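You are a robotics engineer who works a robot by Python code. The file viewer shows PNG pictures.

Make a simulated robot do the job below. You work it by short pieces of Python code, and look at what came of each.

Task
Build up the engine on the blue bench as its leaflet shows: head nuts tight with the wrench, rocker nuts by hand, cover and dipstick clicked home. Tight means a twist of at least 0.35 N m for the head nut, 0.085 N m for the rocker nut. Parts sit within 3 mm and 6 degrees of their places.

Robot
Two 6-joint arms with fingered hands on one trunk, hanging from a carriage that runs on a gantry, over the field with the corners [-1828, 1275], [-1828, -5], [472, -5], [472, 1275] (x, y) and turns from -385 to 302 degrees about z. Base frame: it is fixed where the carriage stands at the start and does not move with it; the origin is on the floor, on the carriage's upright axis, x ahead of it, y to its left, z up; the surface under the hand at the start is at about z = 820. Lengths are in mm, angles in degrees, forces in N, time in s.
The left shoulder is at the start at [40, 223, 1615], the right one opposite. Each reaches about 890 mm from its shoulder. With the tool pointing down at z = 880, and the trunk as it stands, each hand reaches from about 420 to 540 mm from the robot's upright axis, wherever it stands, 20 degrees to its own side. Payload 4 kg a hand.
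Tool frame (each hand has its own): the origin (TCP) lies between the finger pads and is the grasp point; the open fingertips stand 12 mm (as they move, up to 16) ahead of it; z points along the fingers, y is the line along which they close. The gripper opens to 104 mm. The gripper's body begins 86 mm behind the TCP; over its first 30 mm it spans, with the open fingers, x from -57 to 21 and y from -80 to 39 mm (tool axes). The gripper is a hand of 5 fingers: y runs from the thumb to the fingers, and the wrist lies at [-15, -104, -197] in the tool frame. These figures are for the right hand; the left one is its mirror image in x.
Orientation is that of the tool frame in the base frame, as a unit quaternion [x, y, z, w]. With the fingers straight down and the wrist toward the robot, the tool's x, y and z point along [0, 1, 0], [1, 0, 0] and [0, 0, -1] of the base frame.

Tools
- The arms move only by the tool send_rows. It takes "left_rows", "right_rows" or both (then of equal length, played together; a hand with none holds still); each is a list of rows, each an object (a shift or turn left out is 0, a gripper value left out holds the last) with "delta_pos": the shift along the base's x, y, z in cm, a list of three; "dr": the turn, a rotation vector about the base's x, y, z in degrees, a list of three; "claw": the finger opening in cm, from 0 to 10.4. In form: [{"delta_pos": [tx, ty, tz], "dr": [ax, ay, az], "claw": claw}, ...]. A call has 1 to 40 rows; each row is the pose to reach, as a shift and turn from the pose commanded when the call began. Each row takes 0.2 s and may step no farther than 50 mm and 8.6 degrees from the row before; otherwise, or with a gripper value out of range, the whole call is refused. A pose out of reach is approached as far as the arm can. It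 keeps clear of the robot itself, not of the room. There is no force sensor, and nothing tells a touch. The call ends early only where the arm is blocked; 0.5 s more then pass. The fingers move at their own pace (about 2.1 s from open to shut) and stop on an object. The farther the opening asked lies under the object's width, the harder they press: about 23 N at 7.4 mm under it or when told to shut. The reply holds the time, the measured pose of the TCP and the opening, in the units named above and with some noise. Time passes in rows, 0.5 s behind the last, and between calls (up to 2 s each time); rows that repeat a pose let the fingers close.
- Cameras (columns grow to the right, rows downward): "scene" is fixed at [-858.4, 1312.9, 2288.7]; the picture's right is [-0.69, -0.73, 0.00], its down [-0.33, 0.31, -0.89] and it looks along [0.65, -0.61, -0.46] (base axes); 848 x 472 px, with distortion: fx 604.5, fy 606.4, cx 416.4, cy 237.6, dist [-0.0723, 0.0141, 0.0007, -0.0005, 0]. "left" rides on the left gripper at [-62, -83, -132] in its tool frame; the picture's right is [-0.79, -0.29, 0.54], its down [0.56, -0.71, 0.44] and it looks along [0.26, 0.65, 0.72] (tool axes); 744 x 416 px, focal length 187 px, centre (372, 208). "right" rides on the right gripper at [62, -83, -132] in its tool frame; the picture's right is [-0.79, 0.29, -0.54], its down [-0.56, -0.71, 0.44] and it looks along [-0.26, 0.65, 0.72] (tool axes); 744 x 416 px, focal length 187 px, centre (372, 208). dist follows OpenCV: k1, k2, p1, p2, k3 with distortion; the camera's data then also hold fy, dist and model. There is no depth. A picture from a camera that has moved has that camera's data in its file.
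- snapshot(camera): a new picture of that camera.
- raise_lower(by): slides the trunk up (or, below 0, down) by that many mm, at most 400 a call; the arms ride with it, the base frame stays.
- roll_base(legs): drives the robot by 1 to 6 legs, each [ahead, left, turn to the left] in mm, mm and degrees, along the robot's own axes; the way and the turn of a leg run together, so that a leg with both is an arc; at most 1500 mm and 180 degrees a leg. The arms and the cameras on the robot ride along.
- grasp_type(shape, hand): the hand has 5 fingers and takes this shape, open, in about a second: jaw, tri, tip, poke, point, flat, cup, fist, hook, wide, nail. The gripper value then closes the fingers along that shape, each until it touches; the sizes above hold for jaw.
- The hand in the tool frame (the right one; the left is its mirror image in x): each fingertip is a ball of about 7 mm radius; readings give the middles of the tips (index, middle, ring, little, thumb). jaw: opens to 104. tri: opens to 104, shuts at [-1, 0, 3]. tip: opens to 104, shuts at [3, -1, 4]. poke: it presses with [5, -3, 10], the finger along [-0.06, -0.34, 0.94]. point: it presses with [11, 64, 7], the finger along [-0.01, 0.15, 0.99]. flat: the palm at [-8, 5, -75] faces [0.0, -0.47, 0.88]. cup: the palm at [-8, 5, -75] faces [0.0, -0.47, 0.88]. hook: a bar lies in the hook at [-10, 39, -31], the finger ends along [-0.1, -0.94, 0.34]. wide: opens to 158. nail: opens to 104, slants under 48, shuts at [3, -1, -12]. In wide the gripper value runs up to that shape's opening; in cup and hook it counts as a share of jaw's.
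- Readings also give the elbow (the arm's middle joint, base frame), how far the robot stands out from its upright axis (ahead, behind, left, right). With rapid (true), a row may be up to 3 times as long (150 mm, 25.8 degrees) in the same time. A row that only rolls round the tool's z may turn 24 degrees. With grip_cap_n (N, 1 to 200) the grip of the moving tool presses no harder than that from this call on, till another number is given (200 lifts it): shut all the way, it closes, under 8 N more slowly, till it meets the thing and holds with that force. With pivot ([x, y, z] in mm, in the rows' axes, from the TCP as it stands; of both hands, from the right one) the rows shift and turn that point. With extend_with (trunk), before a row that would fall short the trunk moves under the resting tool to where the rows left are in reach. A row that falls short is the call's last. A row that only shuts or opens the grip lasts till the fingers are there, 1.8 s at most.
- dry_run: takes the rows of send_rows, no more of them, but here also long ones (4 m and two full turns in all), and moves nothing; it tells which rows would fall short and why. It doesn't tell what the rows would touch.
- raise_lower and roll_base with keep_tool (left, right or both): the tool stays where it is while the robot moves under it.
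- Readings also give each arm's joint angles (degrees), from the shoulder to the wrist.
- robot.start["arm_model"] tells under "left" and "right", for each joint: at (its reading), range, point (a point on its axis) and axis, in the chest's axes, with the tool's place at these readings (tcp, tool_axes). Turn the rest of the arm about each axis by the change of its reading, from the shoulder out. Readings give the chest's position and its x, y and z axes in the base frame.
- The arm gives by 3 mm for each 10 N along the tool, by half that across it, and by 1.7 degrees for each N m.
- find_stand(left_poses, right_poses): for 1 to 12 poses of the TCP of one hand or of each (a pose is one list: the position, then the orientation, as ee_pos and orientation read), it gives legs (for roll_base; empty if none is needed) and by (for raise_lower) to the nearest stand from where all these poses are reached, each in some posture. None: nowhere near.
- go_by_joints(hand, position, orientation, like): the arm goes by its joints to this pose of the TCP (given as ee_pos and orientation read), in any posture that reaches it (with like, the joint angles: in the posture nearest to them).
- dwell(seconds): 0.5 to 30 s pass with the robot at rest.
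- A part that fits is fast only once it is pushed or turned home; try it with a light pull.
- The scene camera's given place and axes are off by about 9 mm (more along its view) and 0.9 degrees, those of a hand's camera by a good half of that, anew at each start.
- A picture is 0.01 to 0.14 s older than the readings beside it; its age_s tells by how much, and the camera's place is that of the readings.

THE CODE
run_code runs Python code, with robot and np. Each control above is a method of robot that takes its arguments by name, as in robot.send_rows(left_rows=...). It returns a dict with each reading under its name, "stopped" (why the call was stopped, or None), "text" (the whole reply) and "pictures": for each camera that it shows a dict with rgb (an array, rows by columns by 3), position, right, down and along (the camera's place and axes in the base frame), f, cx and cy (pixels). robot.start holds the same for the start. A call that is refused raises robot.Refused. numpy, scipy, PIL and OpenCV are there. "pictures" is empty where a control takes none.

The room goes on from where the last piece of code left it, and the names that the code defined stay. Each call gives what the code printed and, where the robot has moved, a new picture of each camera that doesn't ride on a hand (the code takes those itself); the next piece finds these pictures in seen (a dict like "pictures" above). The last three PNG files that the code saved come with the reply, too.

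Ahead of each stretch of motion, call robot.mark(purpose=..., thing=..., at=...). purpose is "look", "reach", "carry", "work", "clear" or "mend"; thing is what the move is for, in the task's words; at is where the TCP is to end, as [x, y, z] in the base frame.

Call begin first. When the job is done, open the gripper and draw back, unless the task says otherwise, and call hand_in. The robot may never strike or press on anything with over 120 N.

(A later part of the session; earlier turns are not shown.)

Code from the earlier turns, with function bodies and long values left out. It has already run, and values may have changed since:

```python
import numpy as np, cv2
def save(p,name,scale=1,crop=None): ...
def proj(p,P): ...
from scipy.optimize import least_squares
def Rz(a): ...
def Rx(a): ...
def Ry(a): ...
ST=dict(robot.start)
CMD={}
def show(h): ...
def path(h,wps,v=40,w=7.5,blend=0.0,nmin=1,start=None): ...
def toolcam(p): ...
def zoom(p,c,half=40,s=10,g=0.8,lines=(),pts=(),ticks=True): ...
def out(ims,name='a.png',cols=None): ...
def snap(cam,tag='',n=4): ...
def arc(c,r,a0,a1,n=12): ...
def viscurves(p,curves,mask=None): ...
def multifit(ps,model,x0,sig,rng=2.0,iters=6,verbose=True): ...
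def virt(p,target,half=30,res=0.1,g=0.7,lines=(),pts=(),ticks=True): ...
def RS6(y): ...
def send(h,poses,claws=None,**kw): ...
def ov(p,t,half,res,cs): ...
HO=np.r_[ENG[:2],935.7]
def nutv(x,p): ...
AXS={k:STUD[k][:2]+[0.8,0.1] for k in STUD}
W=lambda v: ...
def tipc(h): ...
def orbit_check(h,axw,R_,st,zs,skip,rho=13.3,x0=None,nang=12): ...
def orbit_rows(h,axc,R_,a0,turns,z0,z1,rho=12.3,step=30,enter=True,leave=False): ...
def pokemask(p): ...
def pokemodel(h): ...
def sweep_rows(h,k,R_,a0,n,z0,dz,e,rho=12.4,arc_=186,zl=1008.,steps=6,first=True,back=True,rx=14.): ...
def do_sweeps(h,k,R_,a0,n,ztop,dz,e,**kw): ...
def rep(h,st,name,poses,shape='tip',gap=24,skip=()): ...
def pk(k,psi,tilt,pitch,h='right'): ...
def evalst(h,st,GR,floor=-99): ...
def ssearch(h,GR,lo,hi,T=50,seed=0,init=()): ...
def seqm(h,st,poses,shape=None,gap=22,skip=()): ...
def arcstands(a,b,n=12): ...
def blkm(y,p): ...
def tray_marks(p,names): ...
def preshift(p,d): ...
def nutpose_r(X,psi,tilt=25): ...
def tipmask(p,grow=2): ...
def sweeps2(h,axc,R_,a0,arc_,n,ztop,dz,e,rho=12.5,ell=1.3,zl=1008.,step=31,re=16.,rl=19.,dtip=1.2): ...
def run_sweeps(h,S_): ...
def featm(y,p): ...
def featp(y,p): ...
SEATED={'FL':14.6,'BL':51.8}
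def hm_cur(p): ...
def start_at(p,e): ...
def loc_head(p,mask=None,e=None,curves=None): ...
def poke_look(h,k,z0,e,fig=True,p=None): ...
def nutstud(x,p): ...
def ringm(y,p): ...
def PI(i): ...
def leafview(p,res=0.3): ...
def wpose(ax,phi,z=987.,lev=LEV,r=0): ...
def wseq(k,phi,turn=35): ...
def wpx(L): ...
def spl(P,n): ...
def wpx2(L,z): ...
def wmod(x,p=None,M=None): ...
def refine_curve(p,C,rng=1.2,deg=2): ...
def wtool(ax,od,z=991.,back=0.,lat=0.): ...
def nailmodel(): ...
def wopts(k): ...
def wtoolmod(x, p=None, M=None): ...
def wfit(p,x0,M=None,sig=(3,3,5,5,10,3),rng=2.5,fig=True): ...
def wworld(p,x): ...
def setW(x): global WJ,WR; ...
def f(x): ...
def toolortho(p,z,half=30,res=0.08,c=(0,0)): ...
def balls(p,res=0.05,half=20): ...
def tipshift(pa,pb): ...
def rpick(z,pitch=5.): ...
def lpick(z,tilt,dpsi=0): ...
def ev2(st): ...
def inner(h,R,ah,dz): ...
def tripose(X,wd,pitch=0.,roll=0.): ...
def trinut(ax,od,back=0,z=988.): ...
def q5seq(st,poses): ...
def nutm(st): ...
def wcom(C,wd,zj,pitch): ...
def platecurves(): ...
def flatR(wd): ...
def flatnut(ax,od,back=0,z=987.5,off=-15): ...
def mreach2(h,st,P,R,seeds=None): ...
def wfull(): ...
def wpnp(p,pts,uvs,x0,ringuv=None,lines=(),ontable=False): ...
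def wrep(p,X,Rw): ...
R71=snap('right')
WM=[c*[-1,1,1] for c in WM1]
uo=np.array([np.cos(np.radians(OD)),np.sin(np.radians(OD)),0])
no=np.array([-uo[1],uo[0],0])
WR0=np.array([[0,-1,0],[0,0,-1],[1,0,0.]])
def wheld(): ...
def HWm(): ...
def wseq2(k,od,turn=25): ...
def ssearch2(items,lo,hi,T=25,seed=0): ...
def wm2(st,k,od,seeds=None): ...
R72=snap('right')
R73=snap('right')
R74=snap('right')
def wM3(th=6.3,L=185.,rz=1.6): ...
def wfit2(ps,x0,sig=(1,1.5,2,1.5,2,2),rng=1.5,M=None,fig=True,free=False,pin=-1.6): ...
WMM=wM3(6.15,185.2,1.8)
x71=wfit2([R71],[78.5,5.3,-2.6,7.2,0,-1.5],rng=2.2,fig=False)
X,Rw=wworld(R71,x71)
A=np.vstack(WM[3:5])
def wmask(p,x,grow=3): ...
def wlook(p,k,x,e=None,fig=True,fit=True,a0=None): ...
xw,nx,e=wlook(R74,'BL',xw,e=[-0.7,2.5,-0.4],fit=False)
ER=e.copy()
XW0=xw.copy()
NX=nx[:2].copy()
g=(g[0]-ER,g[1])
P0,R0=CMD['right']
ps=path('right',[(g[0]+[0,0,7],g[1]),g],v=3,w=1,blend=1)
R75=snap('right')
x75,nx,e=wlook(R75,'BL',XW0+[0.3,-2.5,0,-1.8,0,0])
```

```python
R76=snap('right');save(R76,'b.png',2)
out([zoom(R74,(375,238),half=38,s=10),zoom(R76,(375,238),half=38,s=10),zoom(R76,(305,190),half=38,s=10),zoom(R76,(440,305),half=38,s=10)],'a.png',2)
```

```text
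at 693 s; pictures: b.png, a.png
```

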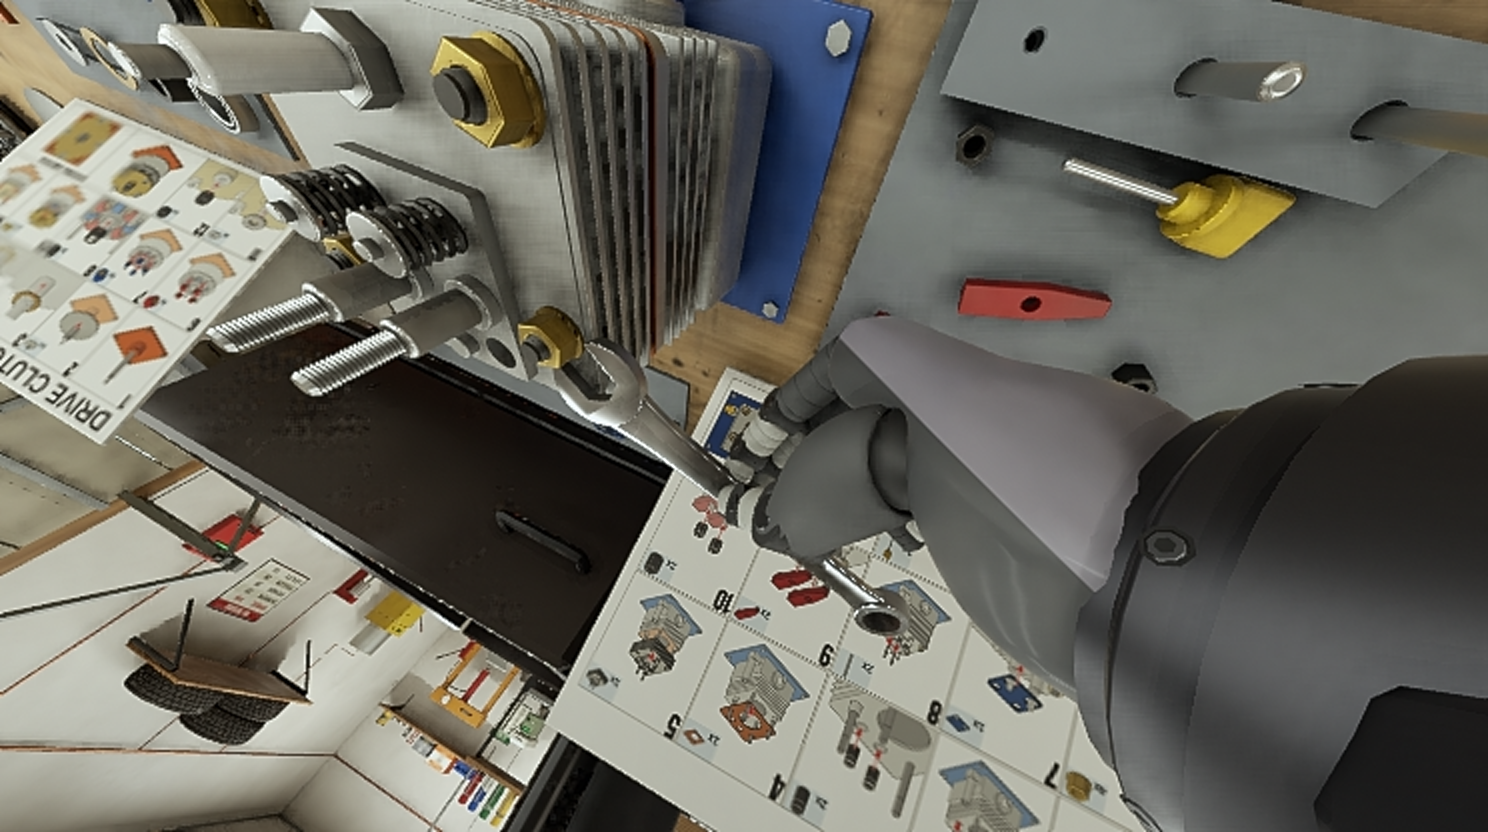

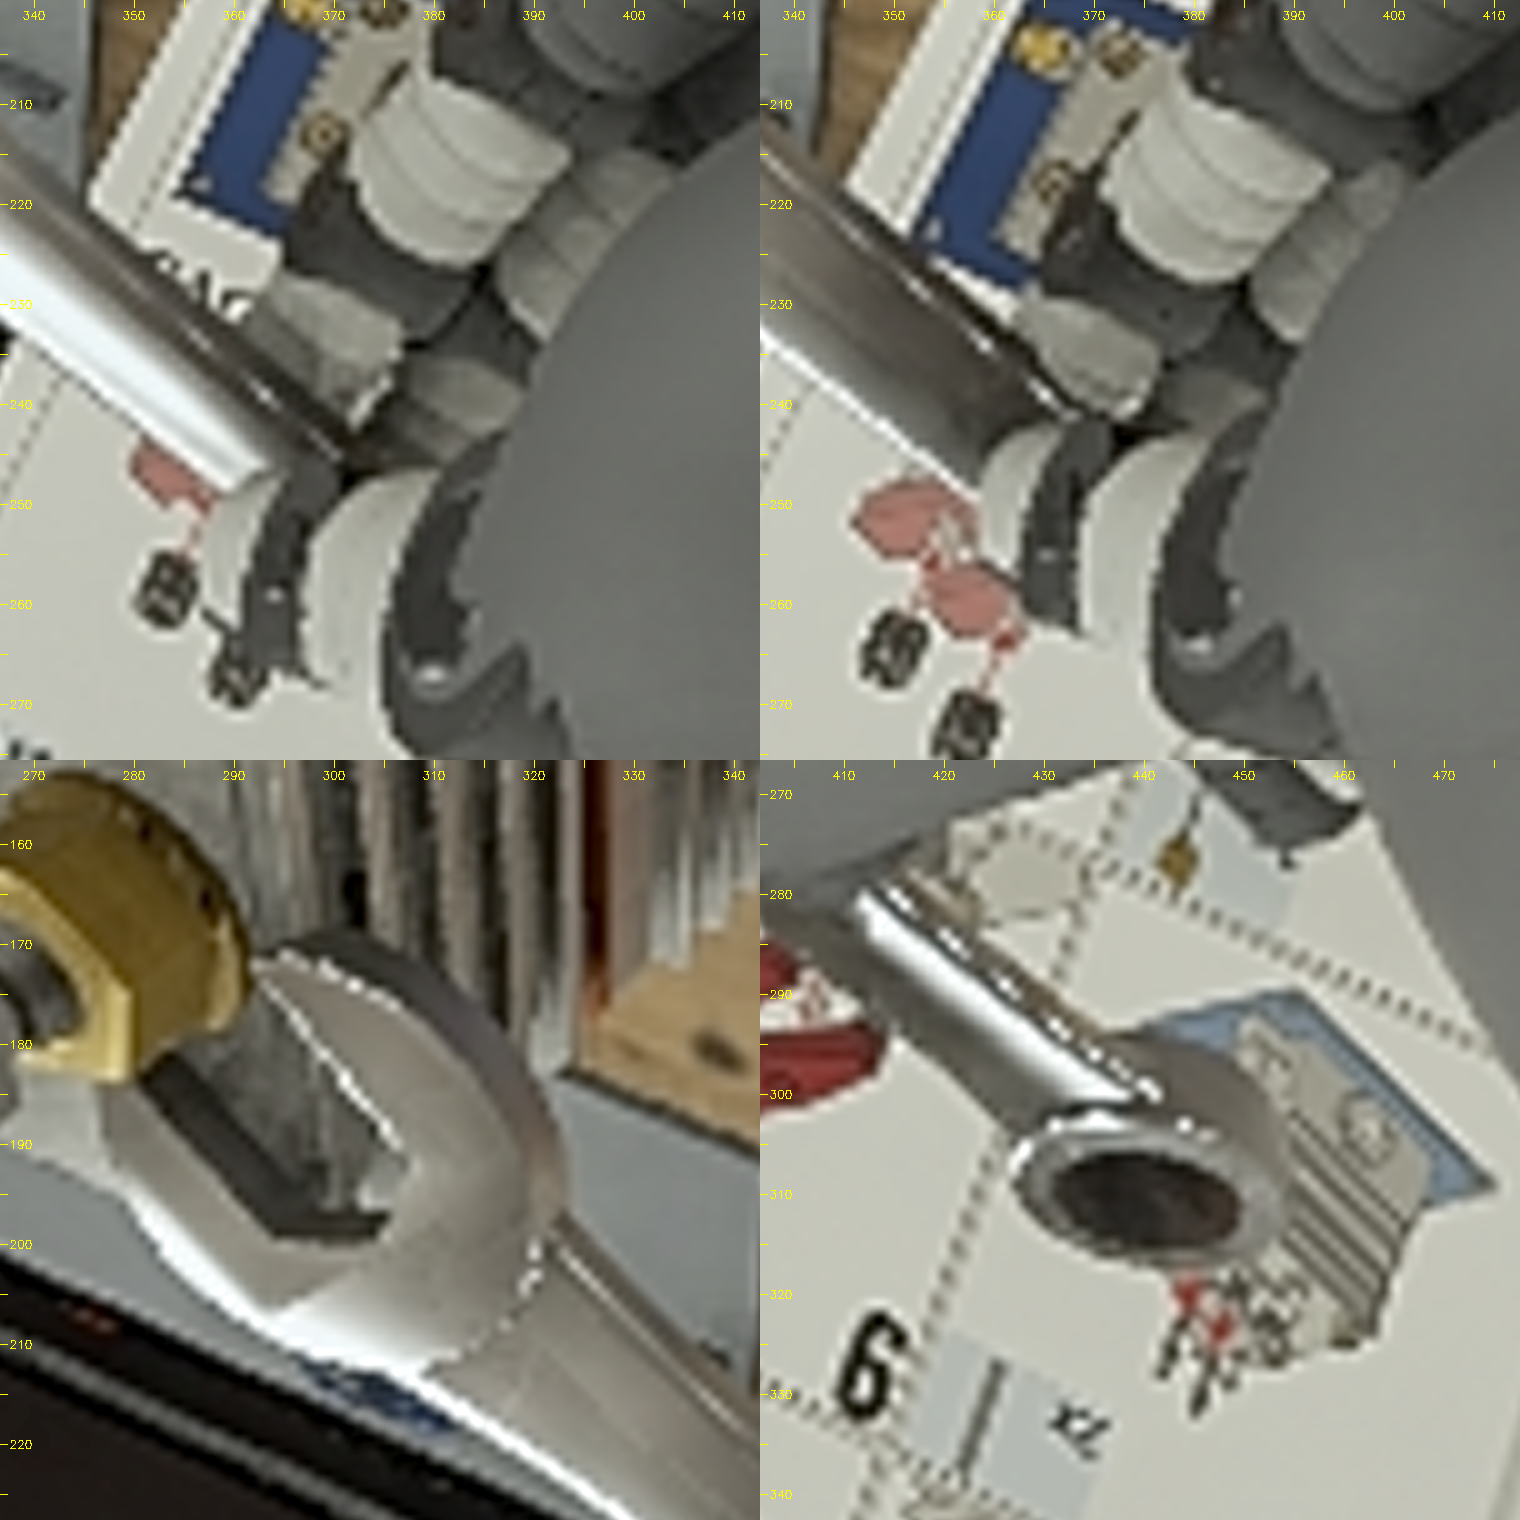

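```python
best=[]
for r0 in (-10,-15,-20):
    x=wfit2([R76],[81,3.5,-1,7,r0,-1],sig=(1.5,2,3,2,4,2),rng=2.5,fig=False)
x=wfit2([R76],x,sig=(1.5,2,3,2,4,2),rng=1.5);x76=x
R=WR0@Rz(x[5])@Rx(x[3])@Ry(x[4]);print((R76['tips'][[0,1,4]]-x[:3])@R-[2.7,79,-3.1])
x=XW0;R=WR0@Rz(x[5])@Rx(x[3])@Ry(x[4]);print((R74['tips'][[0,1,4]]-x[:3])@R-[2.7,79,-3.1])
loc_head(R76,mask=wmask(R76,x76),e=ER);X,Rw=wworld(R76,x76);A=(np.vstack(WM[:5])-[0,0,6.15])@Rw.T+X;m=A[:,0]<176;print(X,A[m][A[m][:,2].argmin()],A[A[:,2].argmin()])
```

```text
fit [ 80.27   3.05  -4.45   6.39 -12.52  -1.32] sd [0.08 0.4  0.59 0.12 0.39 0.19] med [0.19]
pinch point [ 1.6 -3.3  0.7]
fit [ 80.25   3.04  -4.46   6.16 -12.35  -1.65] sd [0.08 0.39 0.57 0.12 0.37 0.19] med [0.19]
pinch point [ 1.6 -3.   1.1]
fit [ 80.25   3.03  -4.46   6.33 -12.5   -0.73] sd [0.08 0.39 0.57 0.12 0.37 0.18] med [0.19]
pinch point [ 1.5 -3.2 -0.1]
fit [ 80.23   2.9   -4.63   6.29 -12.37  -0.77] sd [0.08 0.39 0.57 0.12 0.37 0.19] med [0.19]
pinch point [ 1.5 -3.3 -0.3]
[[ 1.3 -5.7 -8.4]
 [ 1.6 11.1 -7.9]
 [ 0.9  0.7  0.2]]
[[ 1.4 -6.8 -9.5]
 [ 2.8  9.9 -9.5]
 [ 1.4  0.4  5.7]]
fit [-0.1   0.03 -0.05  0.02  0.01  0.03] sd [0.13 0.15 0.17 0.05 0.05 0.05] n 202 / 302 med 0.19
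tool by camera [ 249.8 -324.   978.2] minus reading [0.3 1.2 0.2] minus cmd [-1.5  4.9 -0.1]
[ 179.9 -284.9  986.1] [ 166.5 -286.2  981.6] [ 192.1 -272.7  976. ]
at 693 s; pictures: a.png
```

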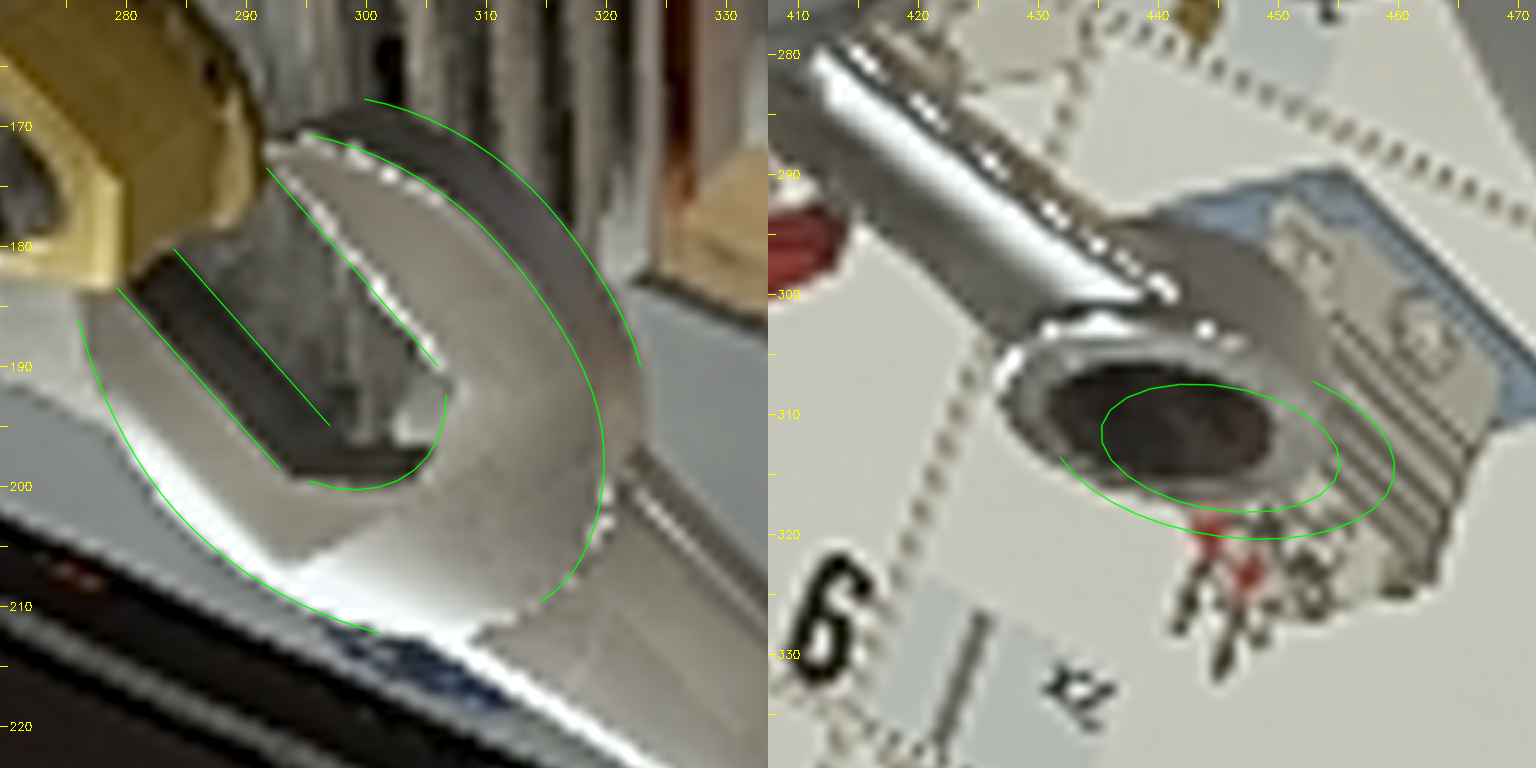

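```python
print(np.abs(R75['rgb'].astype(int)-R76['rgb'])[150:330,260:470].mean())
for x0 in ([80.5,4.5,-2,5,-12.4,-4],[80.5,5.5,-0.5,5.5,-12.4,-3],[80.3,3,-4.5,4,-12.4,-5.5]):
    x=wfit2([R76],x0,sig=(1.5,2,3,2,4,2),rng=2.5,fig=False)
x=wfit2([R76],x,sig=(1.5,2,3,2,4,2),rng=1.5);x76=x
R=WR0@Rz(x[5])@Rx(x[3])@Ry(x[4]);print((R76['tips'][[0,1,4]]-x[:3])@R-[2.7,79,-3.1])
X,Rw=wworld(R76,x76);A=(np.vstack(WM[:5])-[0,0,6.15])@Rw.T+X;m=A[:,0]<176;print(X,A[m][A[m][:,2].argmin()],A[A[:,2].argmin()])
def hl(x):
    R=WR0@Rz(x[5])@Rx(x[3])@Ry(x[4]);return [np.array([[2.7+s*w,y,z] for y,w in ((35,9.8),(55,8.5),(85,7.9),(140,8),(170,8.5))])@R.T+x[:3] for s in (-1,1) for z in (-1,-5.3)]
def ballc(q,t,r=7.): 
    d=t-q['position'];d/=np.linalg.norm(d);a=np.cross(d,[0,0,1]);a/=np.linalg.norm(a);b=np.cross(d,a);s=np.linspace(0,6.284,30);return (t+r*(np.cos(s)[:,None]*a+np.sin(s)[:,None]*b),(255,0,0))
out([zoom(toolcam(p),(368,242),half=25,s=15,lines=hl(x)+[ballc(toolcam(p),t) for t in p['tips'][[0,1,4]]]) for p,x in ((R74,XW0),(R76,x76))],'b.png')
```

```text
0.5769753086419753
fit [ 80.06   2.93  -4.6    5.44 -11.91  -4.36] sd [0.09 0.4  0.59 0.13 0.38 0.19] med [0.13]
pinch point [ 1.7 -2.1  4.7]
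fit [ 80.02   2.91  -4.63   5.39 -11.91  -4.37] sd [0.09 0.41 0.6  0.13 0.38 0.2 ] med [0.17]
pinch point [ 1.6 -2.   4.7]
fit [ 80.09   3.9   -3.15   4.69 -12.61  -3.97] sd [0.09 0.4  0.59 0.13 0.38 0.2 ] med [0.17]
pinch point [ 1.6 -0.1  5.6]
fit [ 80.07   3.73  -3.38   4.66 -12.4   -4.02] sd [0.09 0.4  0.58 0.12 0.38 0.19] med [0.18]
pinch point [ 1.6 -0.2  5.5]
[[-3.4 -5.3 -4.4]
 [-4.  11.4 -3.2]
 [-4.   0.7  4.5]]
[ 179.4 -286.1  985.2] [ 165.8 -286.5  981.2] [ 193.2 -275.4  974.9]
at 693 s; pictures: a.png, b.png
```

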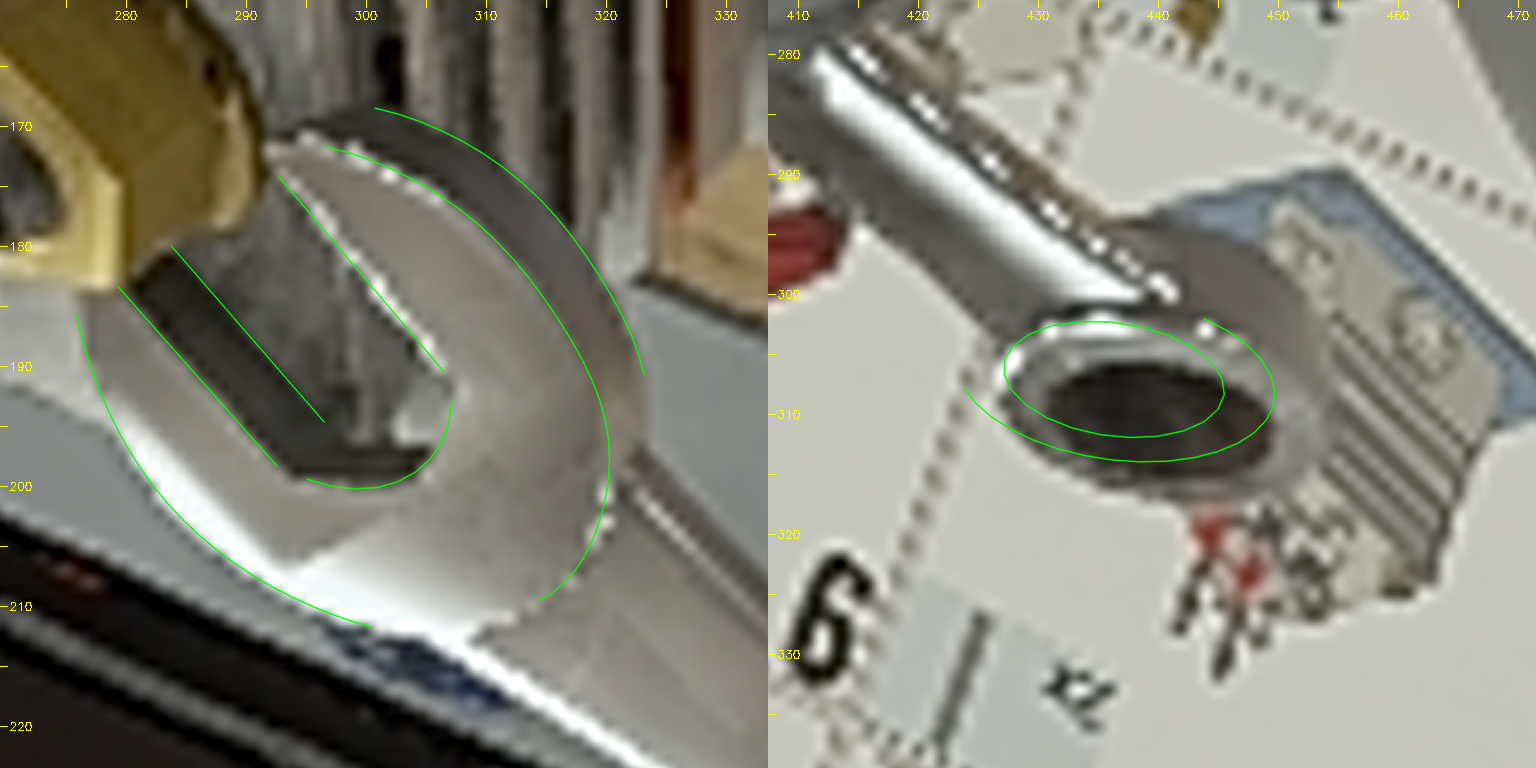

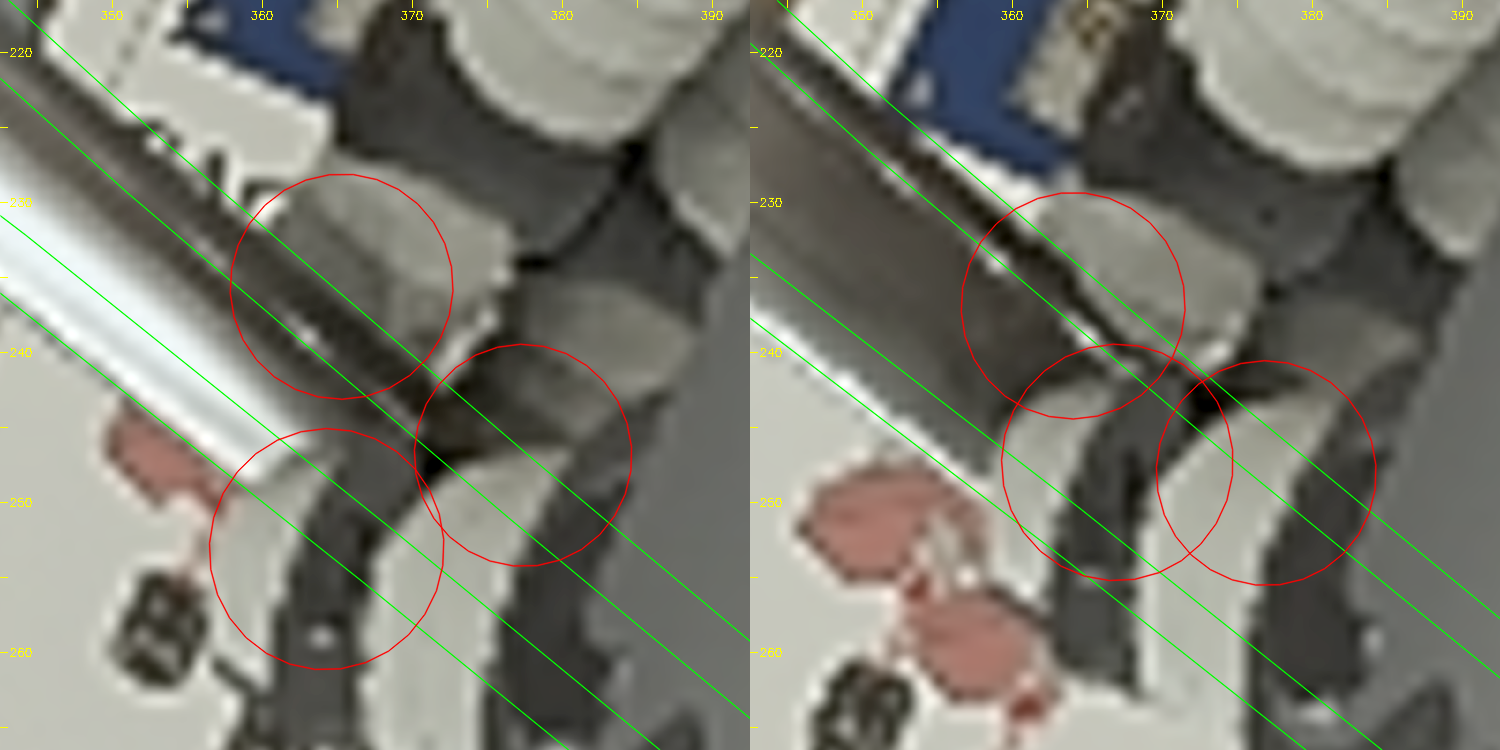

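```python
q=toolcam(R76)
def f(y):
    R=WR0@Rz(y[1])@Rx(y[0])@Ry(-12.2);return proj(q,np.array([80.1,3.1,-4.3])+R@[2.9,185.2,1.8])[0]-[440.3,310.7]
s=least_squares(f,[5.5,-3]);print(s.x)
x=wfit2([R76],[80.1,3.1,-4.3,s.x[0],-12.2,s.x[1]],sig=(1.5,2,3,1,4,1),rng=1.2);x76=x
R=WR0@Rz(x[5])@Rx(x[3])@Ry(x[4]);print((R76['tips'][[0,1,4]]-x[:3])@R-[2.7,79,-3.1])
out([virt(toolcam(p),np.array([0,0,2.]),half=22,res=0.06,g=0.9) for p in (R72,R73,R74,R76)],'b.png',2)
```

```text
[ 5.6 -2.6]
fit [ 80.07   2.72  -4.83   5.46 -11.85  -2.8 ] sd [0.08 0.35 0.52 0.11 0.32 0.17] med [0.12]
pinch point [ 1.4 -2.3  2.3]
[[-0.8 -5.5 -7. ]
 [-1.1 11.2 -6.1]
 [-1.4  0.7  1.7]]
at 693 s; pictures: a.png, b.png
```

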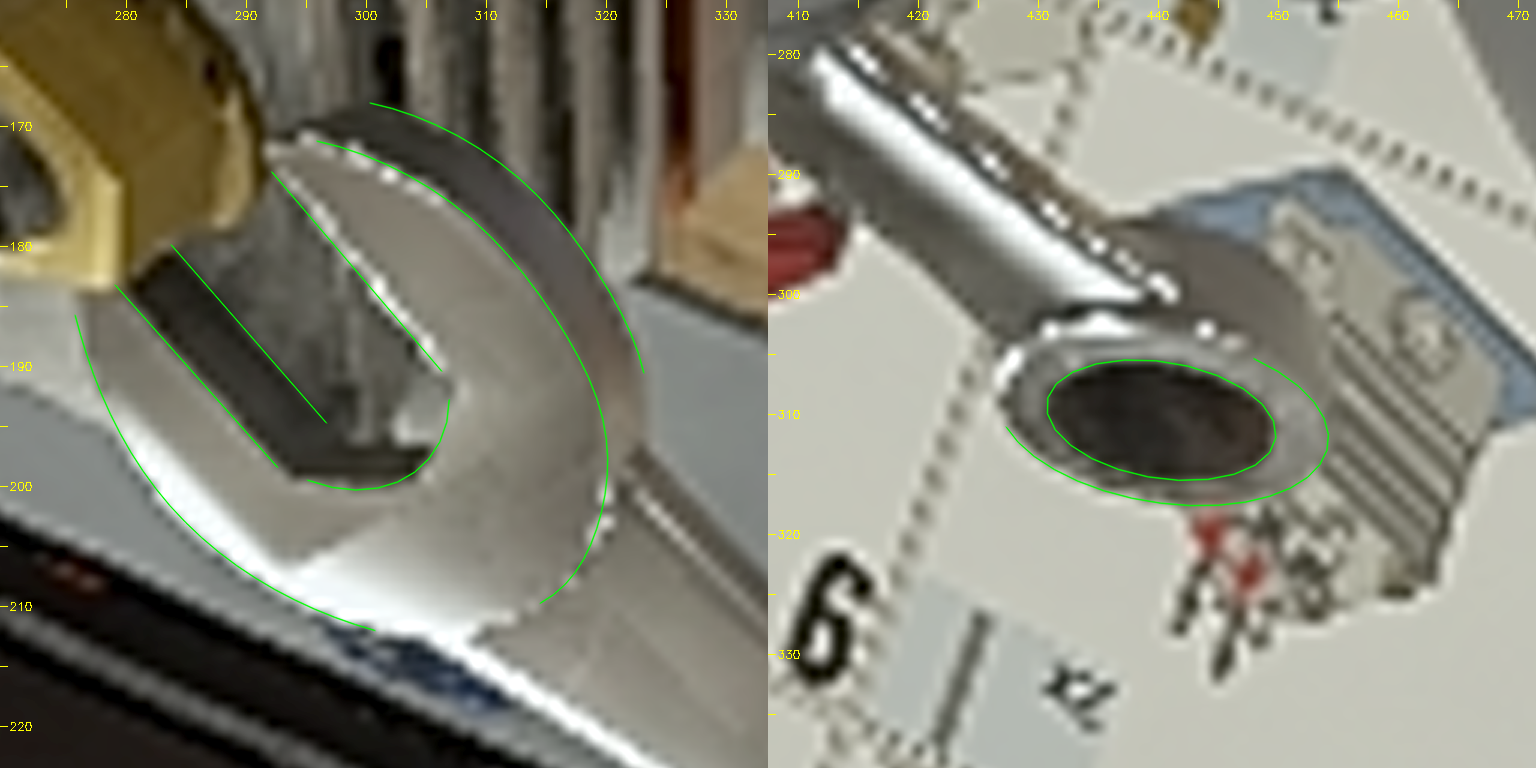

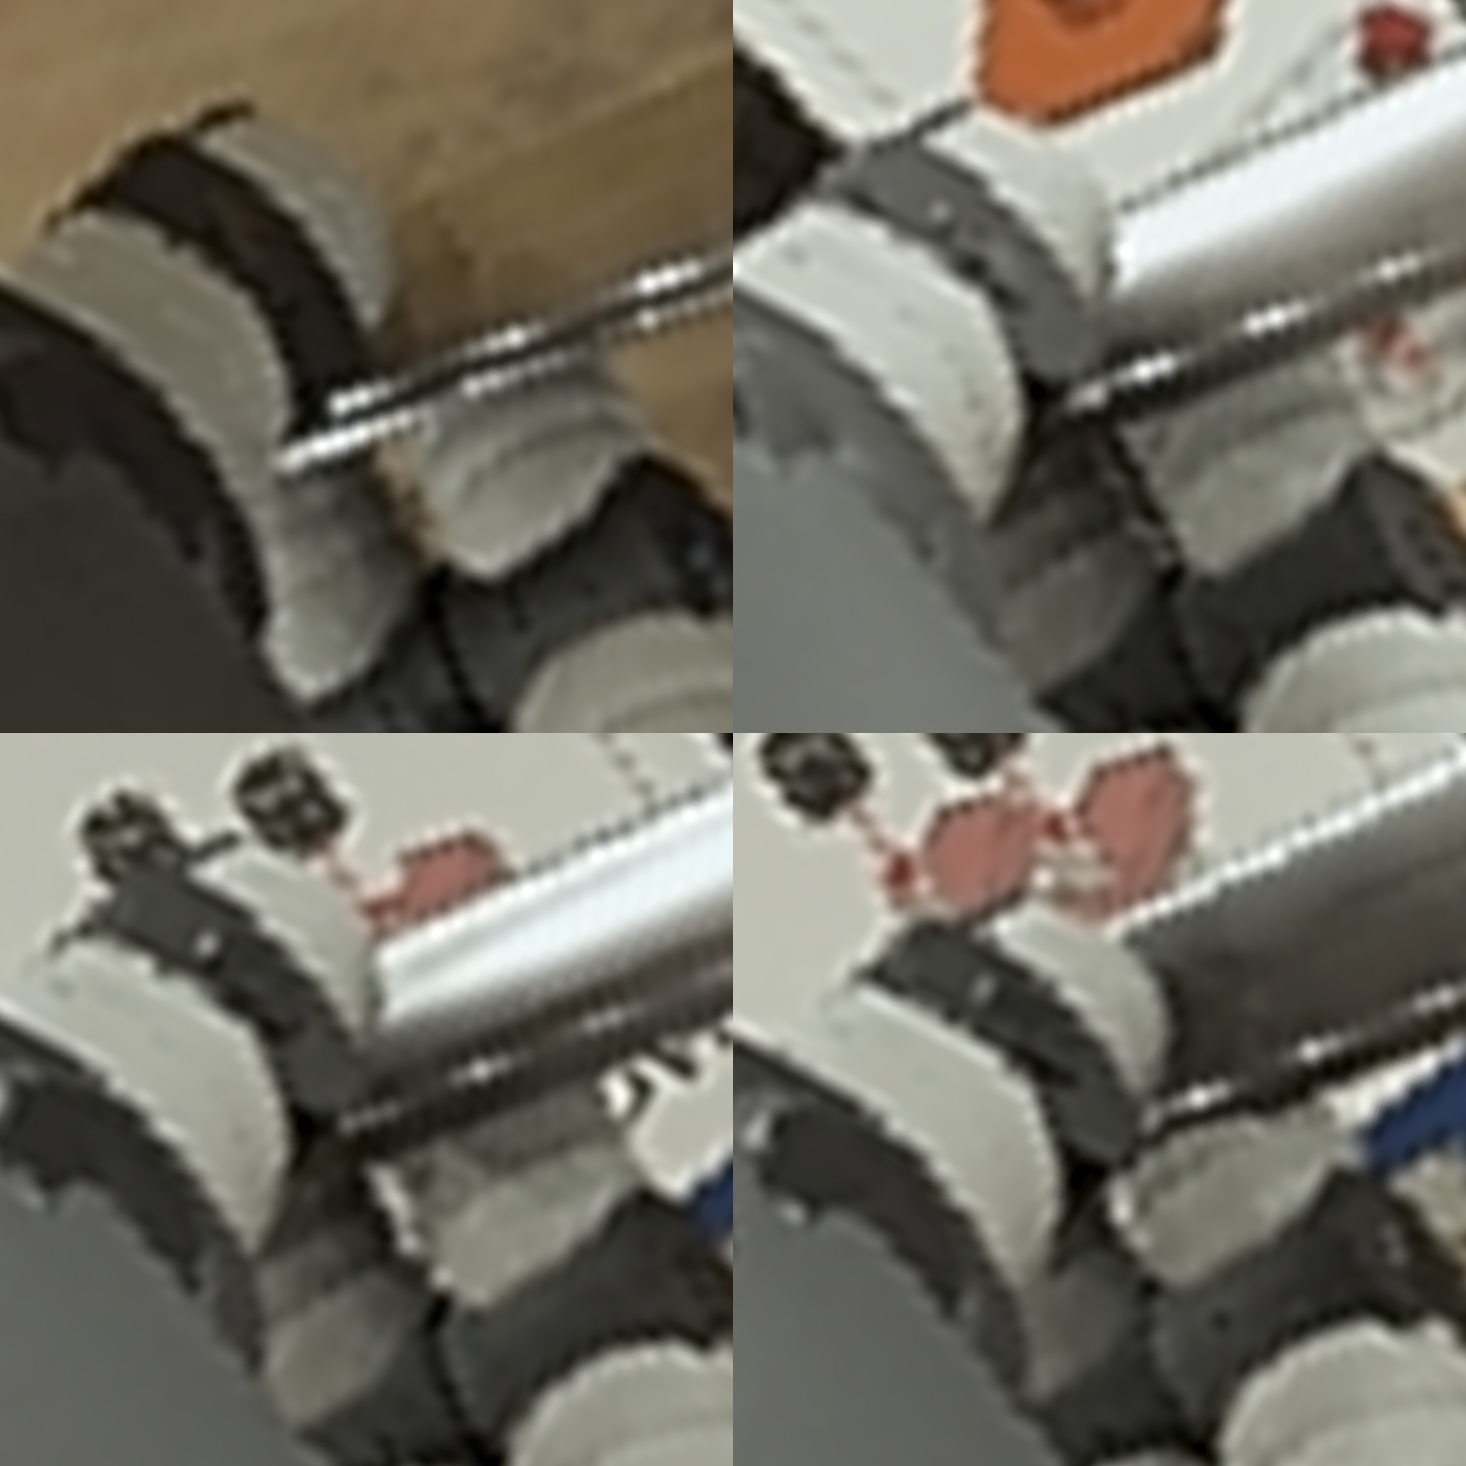

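```python
P0,R0=CMD['right']
send('right',[(P0,R0),(P0,R0),(P0+[0,0,1.5],R0),(P0+[0,0,3.5],R0),(P0+[0,0,4.5],R0)],[0]*5,grip_cap_n=8);show('right');print(ST['right_fingertips'])
R77=snap('right')
out([virt(toolcam(p),np.array([0,0,2.]),half=22,res=0.06,g=0.9) for p in (R76,R77)]+[zoom(p,(305,190),half=37,s=10)[:733,:733] for p in (R76,R77)]+[zoom(p,(440,305),half=37,s=10)[:733,:733] for p in (R76,R77)],'b.png',2)
```

```text
right t 694.6 P [ 250.8 -325.   984.3] err [-0.4  3.9  1.5] rerr [ 0.3  0.1 -0. ] psi 71.3 tilt 89.9 gap 1.1 q [-13.1  19.8  82.1 -36.3 -70.9 -87.8]
[[6.3, 5.2, 2.7], [-10.3, 2.8, 3.1], [-26.6, -3.7, -65.9], [-42.5, -7.3, -70.6], [1.0, -5.0, 2.0]]
at 695 s; pictures: scene
```

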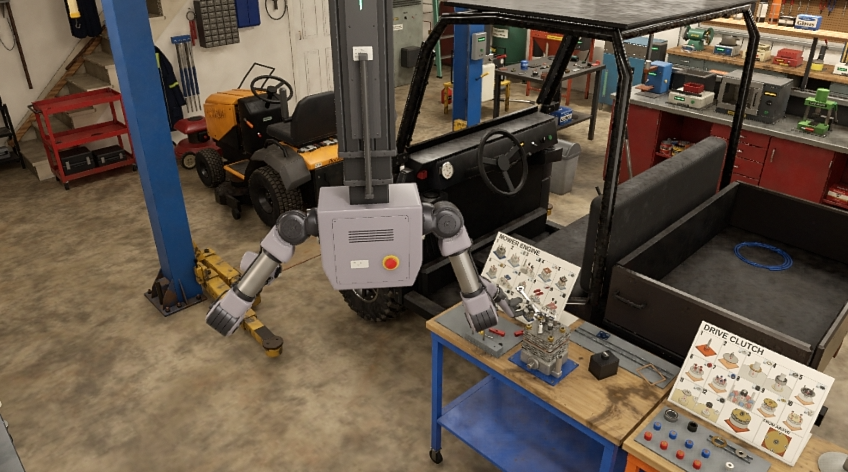

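```python
out([cv2.resize(i,(500,500)) for i in [virt(toolcam(p),np.array([0,0,2.]),half=22,res=0.06,g=0.9) for p in (R76,R77)]+[zoom(p,(305,190),half=37,s=10) for p in (R76,R77)]+[zoom(p,(440,305),half=37,s=10) for p in (R76,R77)]],'c.png',2)
x77,nx,e=wlook(R77,'BL',x76)
```

```text
fit [79.86  5.35 -4.84  6.41 -8.87 -2.92] sd [0.08 0.29 0.42 0.1  0.29 0.15] med [0.21]
pinch point [ 1.3 -0.8  2.3]
fit [-0.11  0.13 -0.12 -0.03  0.03  0.05] sd [0.13 0.15 0.18 0.05 0.05 0.05] n 201 / 304 med 0.21
tool by camera [ 250.  -323.2  982.7] minus reading [-0.8  1.8 -1.6] minus cmd [-1.3  5.7 -0.1]
fit [ 164.48 -273.36  991.92   46.87] sd [0.17 0.15 0.14 2.18] med [0.3]
jaw z 987.8 back 18.7 lat -3.30 od 136.3 od-corner -0.5 normal [5.4 7.6]
at 695 s; pictures: c.png, a.png
```

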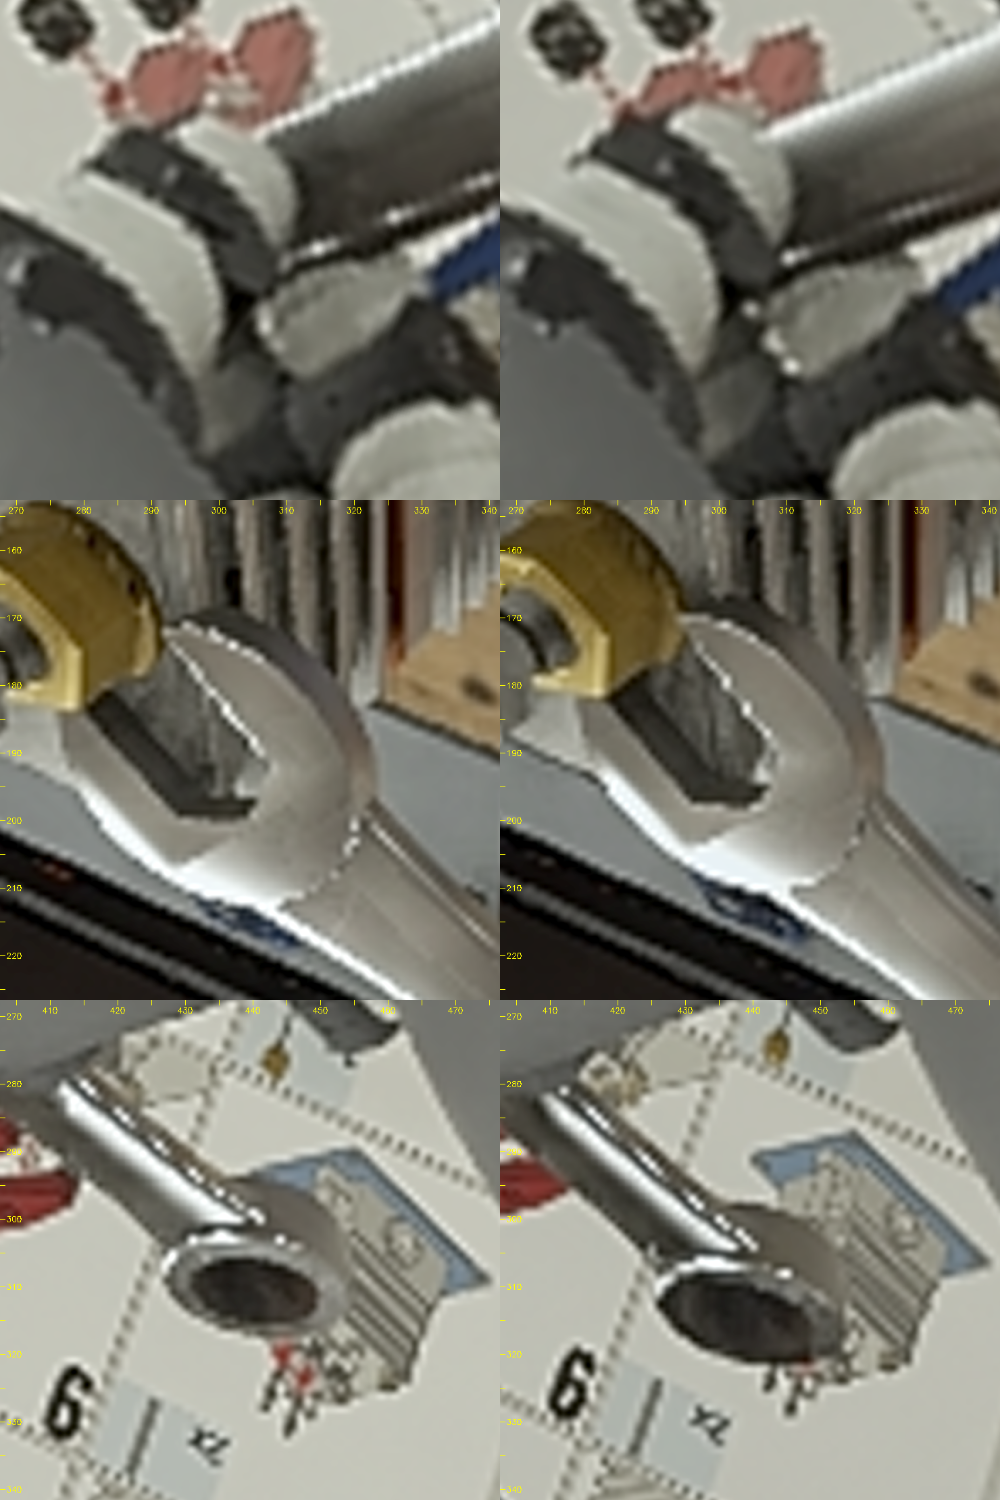

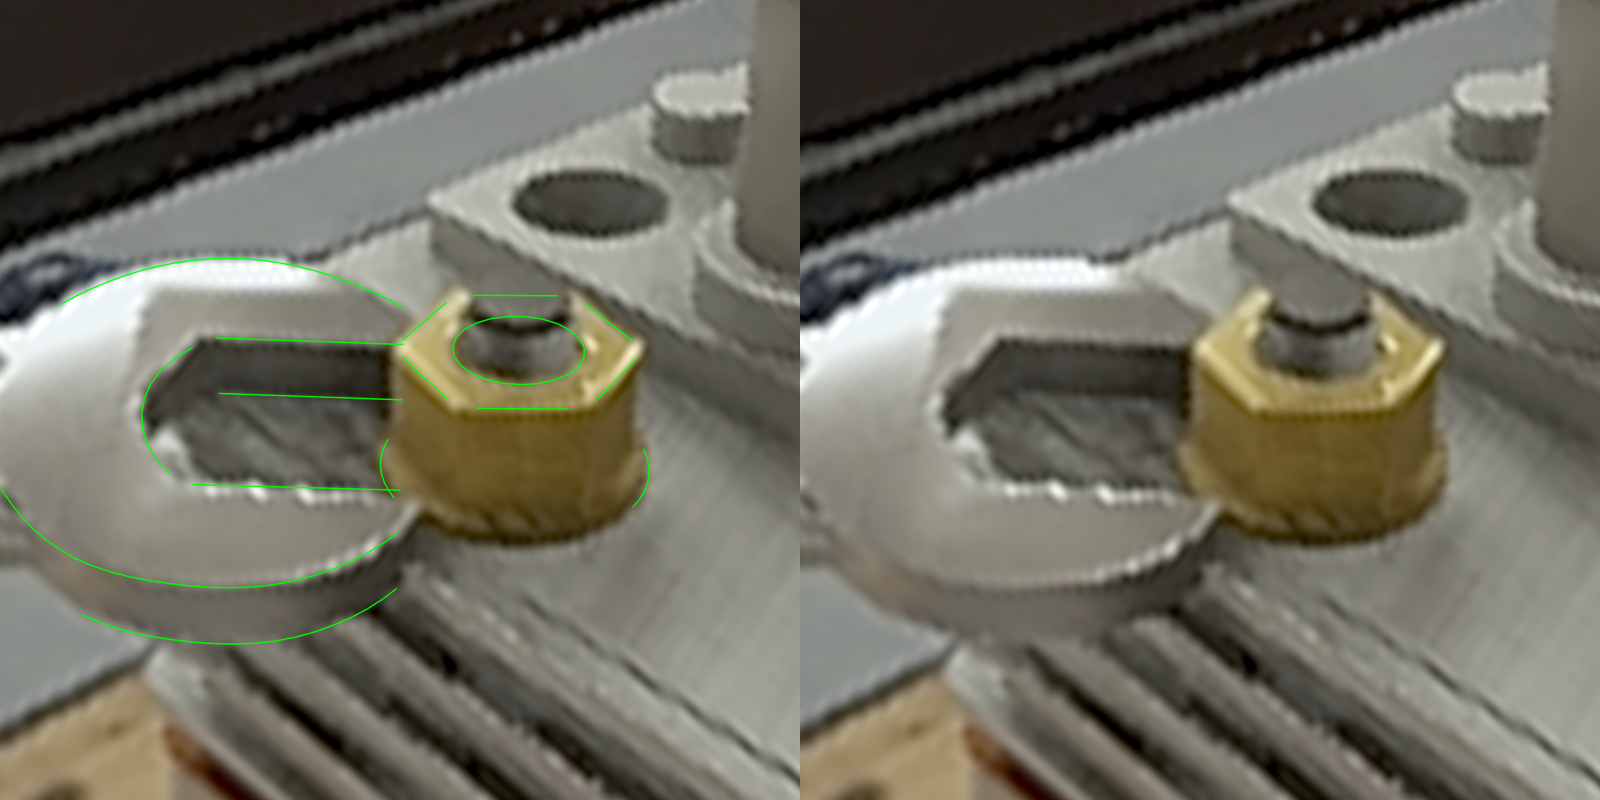

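```python
SC=1.02
WMM=wM3(6.15,185.2,1.8);WMM=[c*SC for c in WMM[:7]]+WMM[7:]
def ringinit(p,x):
    q=toolcam(p);g=cv2.GaussianBlur(p['rgb'].astype(np.float32).mean(2),(0,0),0.7);best=(-1e9,)
    ci=np.vstack([arc((2.9,185.2,1.8),r,0,345,24) for r in (7.5,4)]);co=arc((2.9,185.2,1.8),11.3,0,345,24)
    def smp(P,R): u=proj(q,P@R.T+x[:3]).astype(np.float32);return np.minimum(cv2.remap(g,u[None,:,0],u[None,:,1],cv2.INTER_LINEAR)[0],150)
    for a in np.arange(-5,5.1,0.25):
        for b in np.arange(-6,6.1,0.25):
            R=WR0@Rz(x[5]+b)@Rx(x[3]+a)@Ry(x[4]);s=np.sqrt(smp(co,R)).mean()-np.sqrt(smp(ci,R)).mean()
            if s>best[0]: best=(s,a,b)
    return x+[0,0,0,best[1],0,best[2]]
def wfit3(p,x,rolls=(0,),fig=False):
    x=np.array(x,float);q=toolcam(p);q['mask']=None;cand=[]
    for r in rolls:
        y=multifit([q],lambda x,p_:wtoolmod(x,p_,WMM[:7]),x+[0,0,0,0,r,0],(1.5,2,2.5,1,5,1),rng=2.5,verbose=False);cand.append(y)
    if len(cand)>1: print('rolls',[round(c[4],1) for c in cand])
    y=ringinit(p,cand[np.argsort([c[4] for c in cand])[len(cand)//2]])
    y=wfit2([p],y,sig=(1.5,2,3,1,4,1),rng=1.2,fig=fig)
    R=WR0@Rz(y[5])@Rx(y[3])@Ry(y[4]);print('tips',((p['tips'][[0,1,4]]-y[:3])@R-[2.7,79,-3.1]).round(1).tolist());return y
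x74=wfit3(R74,XW0+[0.3,1.6,2.5,0,0,0]);x76=wfit3(R76,x76+[0.3,1.6,2.5,0,0,0])
X,Rw=wworld(R76,x76);A=(np.vstack(WMM[:5])-[0,0,6.2])@Rw.T+X;m=A[:,0]<176;print(X,A[m][A[m][:,2].argmin()])
x77=wfit3(R77,x77+[0.3,1.6,2.5,0,0,0],fig=True)
_=wlook(R77,'BL',x77,fit=False,fig=False)
```

```text
fit [79.33  4.58 -1.43  7.62  0.27 -0.46] sd [0.09 0.43 0.64 0.13 0.3  0.22] med [0.17]
pinch point [ 0.6 -2.8  1.9]
tips [[0.4, -6.4, -8.8], [2.0, 10.4, -9.0], [0.5, 0.9, 6.3]]
fit [ 80.42   3.92  -3.06   5.86 -11.64  -2.17] sd [0.08 0.36 0.52 0.11 0.32 0.17] med [0.11]
pinch point [ 1.8 -1.6  3.2]
tips [[-1.6, -5.2, -6.2], [-1.7, 11.5, -5.5], [-2.2, 1.1, 2.5]]
[ 179.  -286.2  985.1] [ 165.2 -287.   980.7]
fit [80.21  6.92 -2.69  8.08 -8.76 -3.73] sd [0.08 0.4  0.58 0.12 0.35 0.19] med [0.13]
pinch point [ 2.  -1.5  5.6]
tips [[-3.5, -5.4, -5.6], [-4.1, 11.4, -5.5], [-3.1, 1.2, 3.8]]
fit [-0.11  0.04  0.03  0.01 -0.01  0.03] sd [0.13 0.15 0.18 0.05 0.05 0.05] n 207 / 304 med 0.21
tool by camera [ 249.9 -323.2  982.6] minus reading [-0.9  1.8 -1.7] minus cmd [-1.3  5.7 -0.1]
fit [ 164.46 -273.32  991.91   46.89] sd [0.17 0.15 0.14 2.12] med [0.26]
jaw z 986.3 back 18.8 lat -1.38 od 135.6 od-corner -1.3 normal [4.1 8.3]
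at 695 s; pictures: a.png
```

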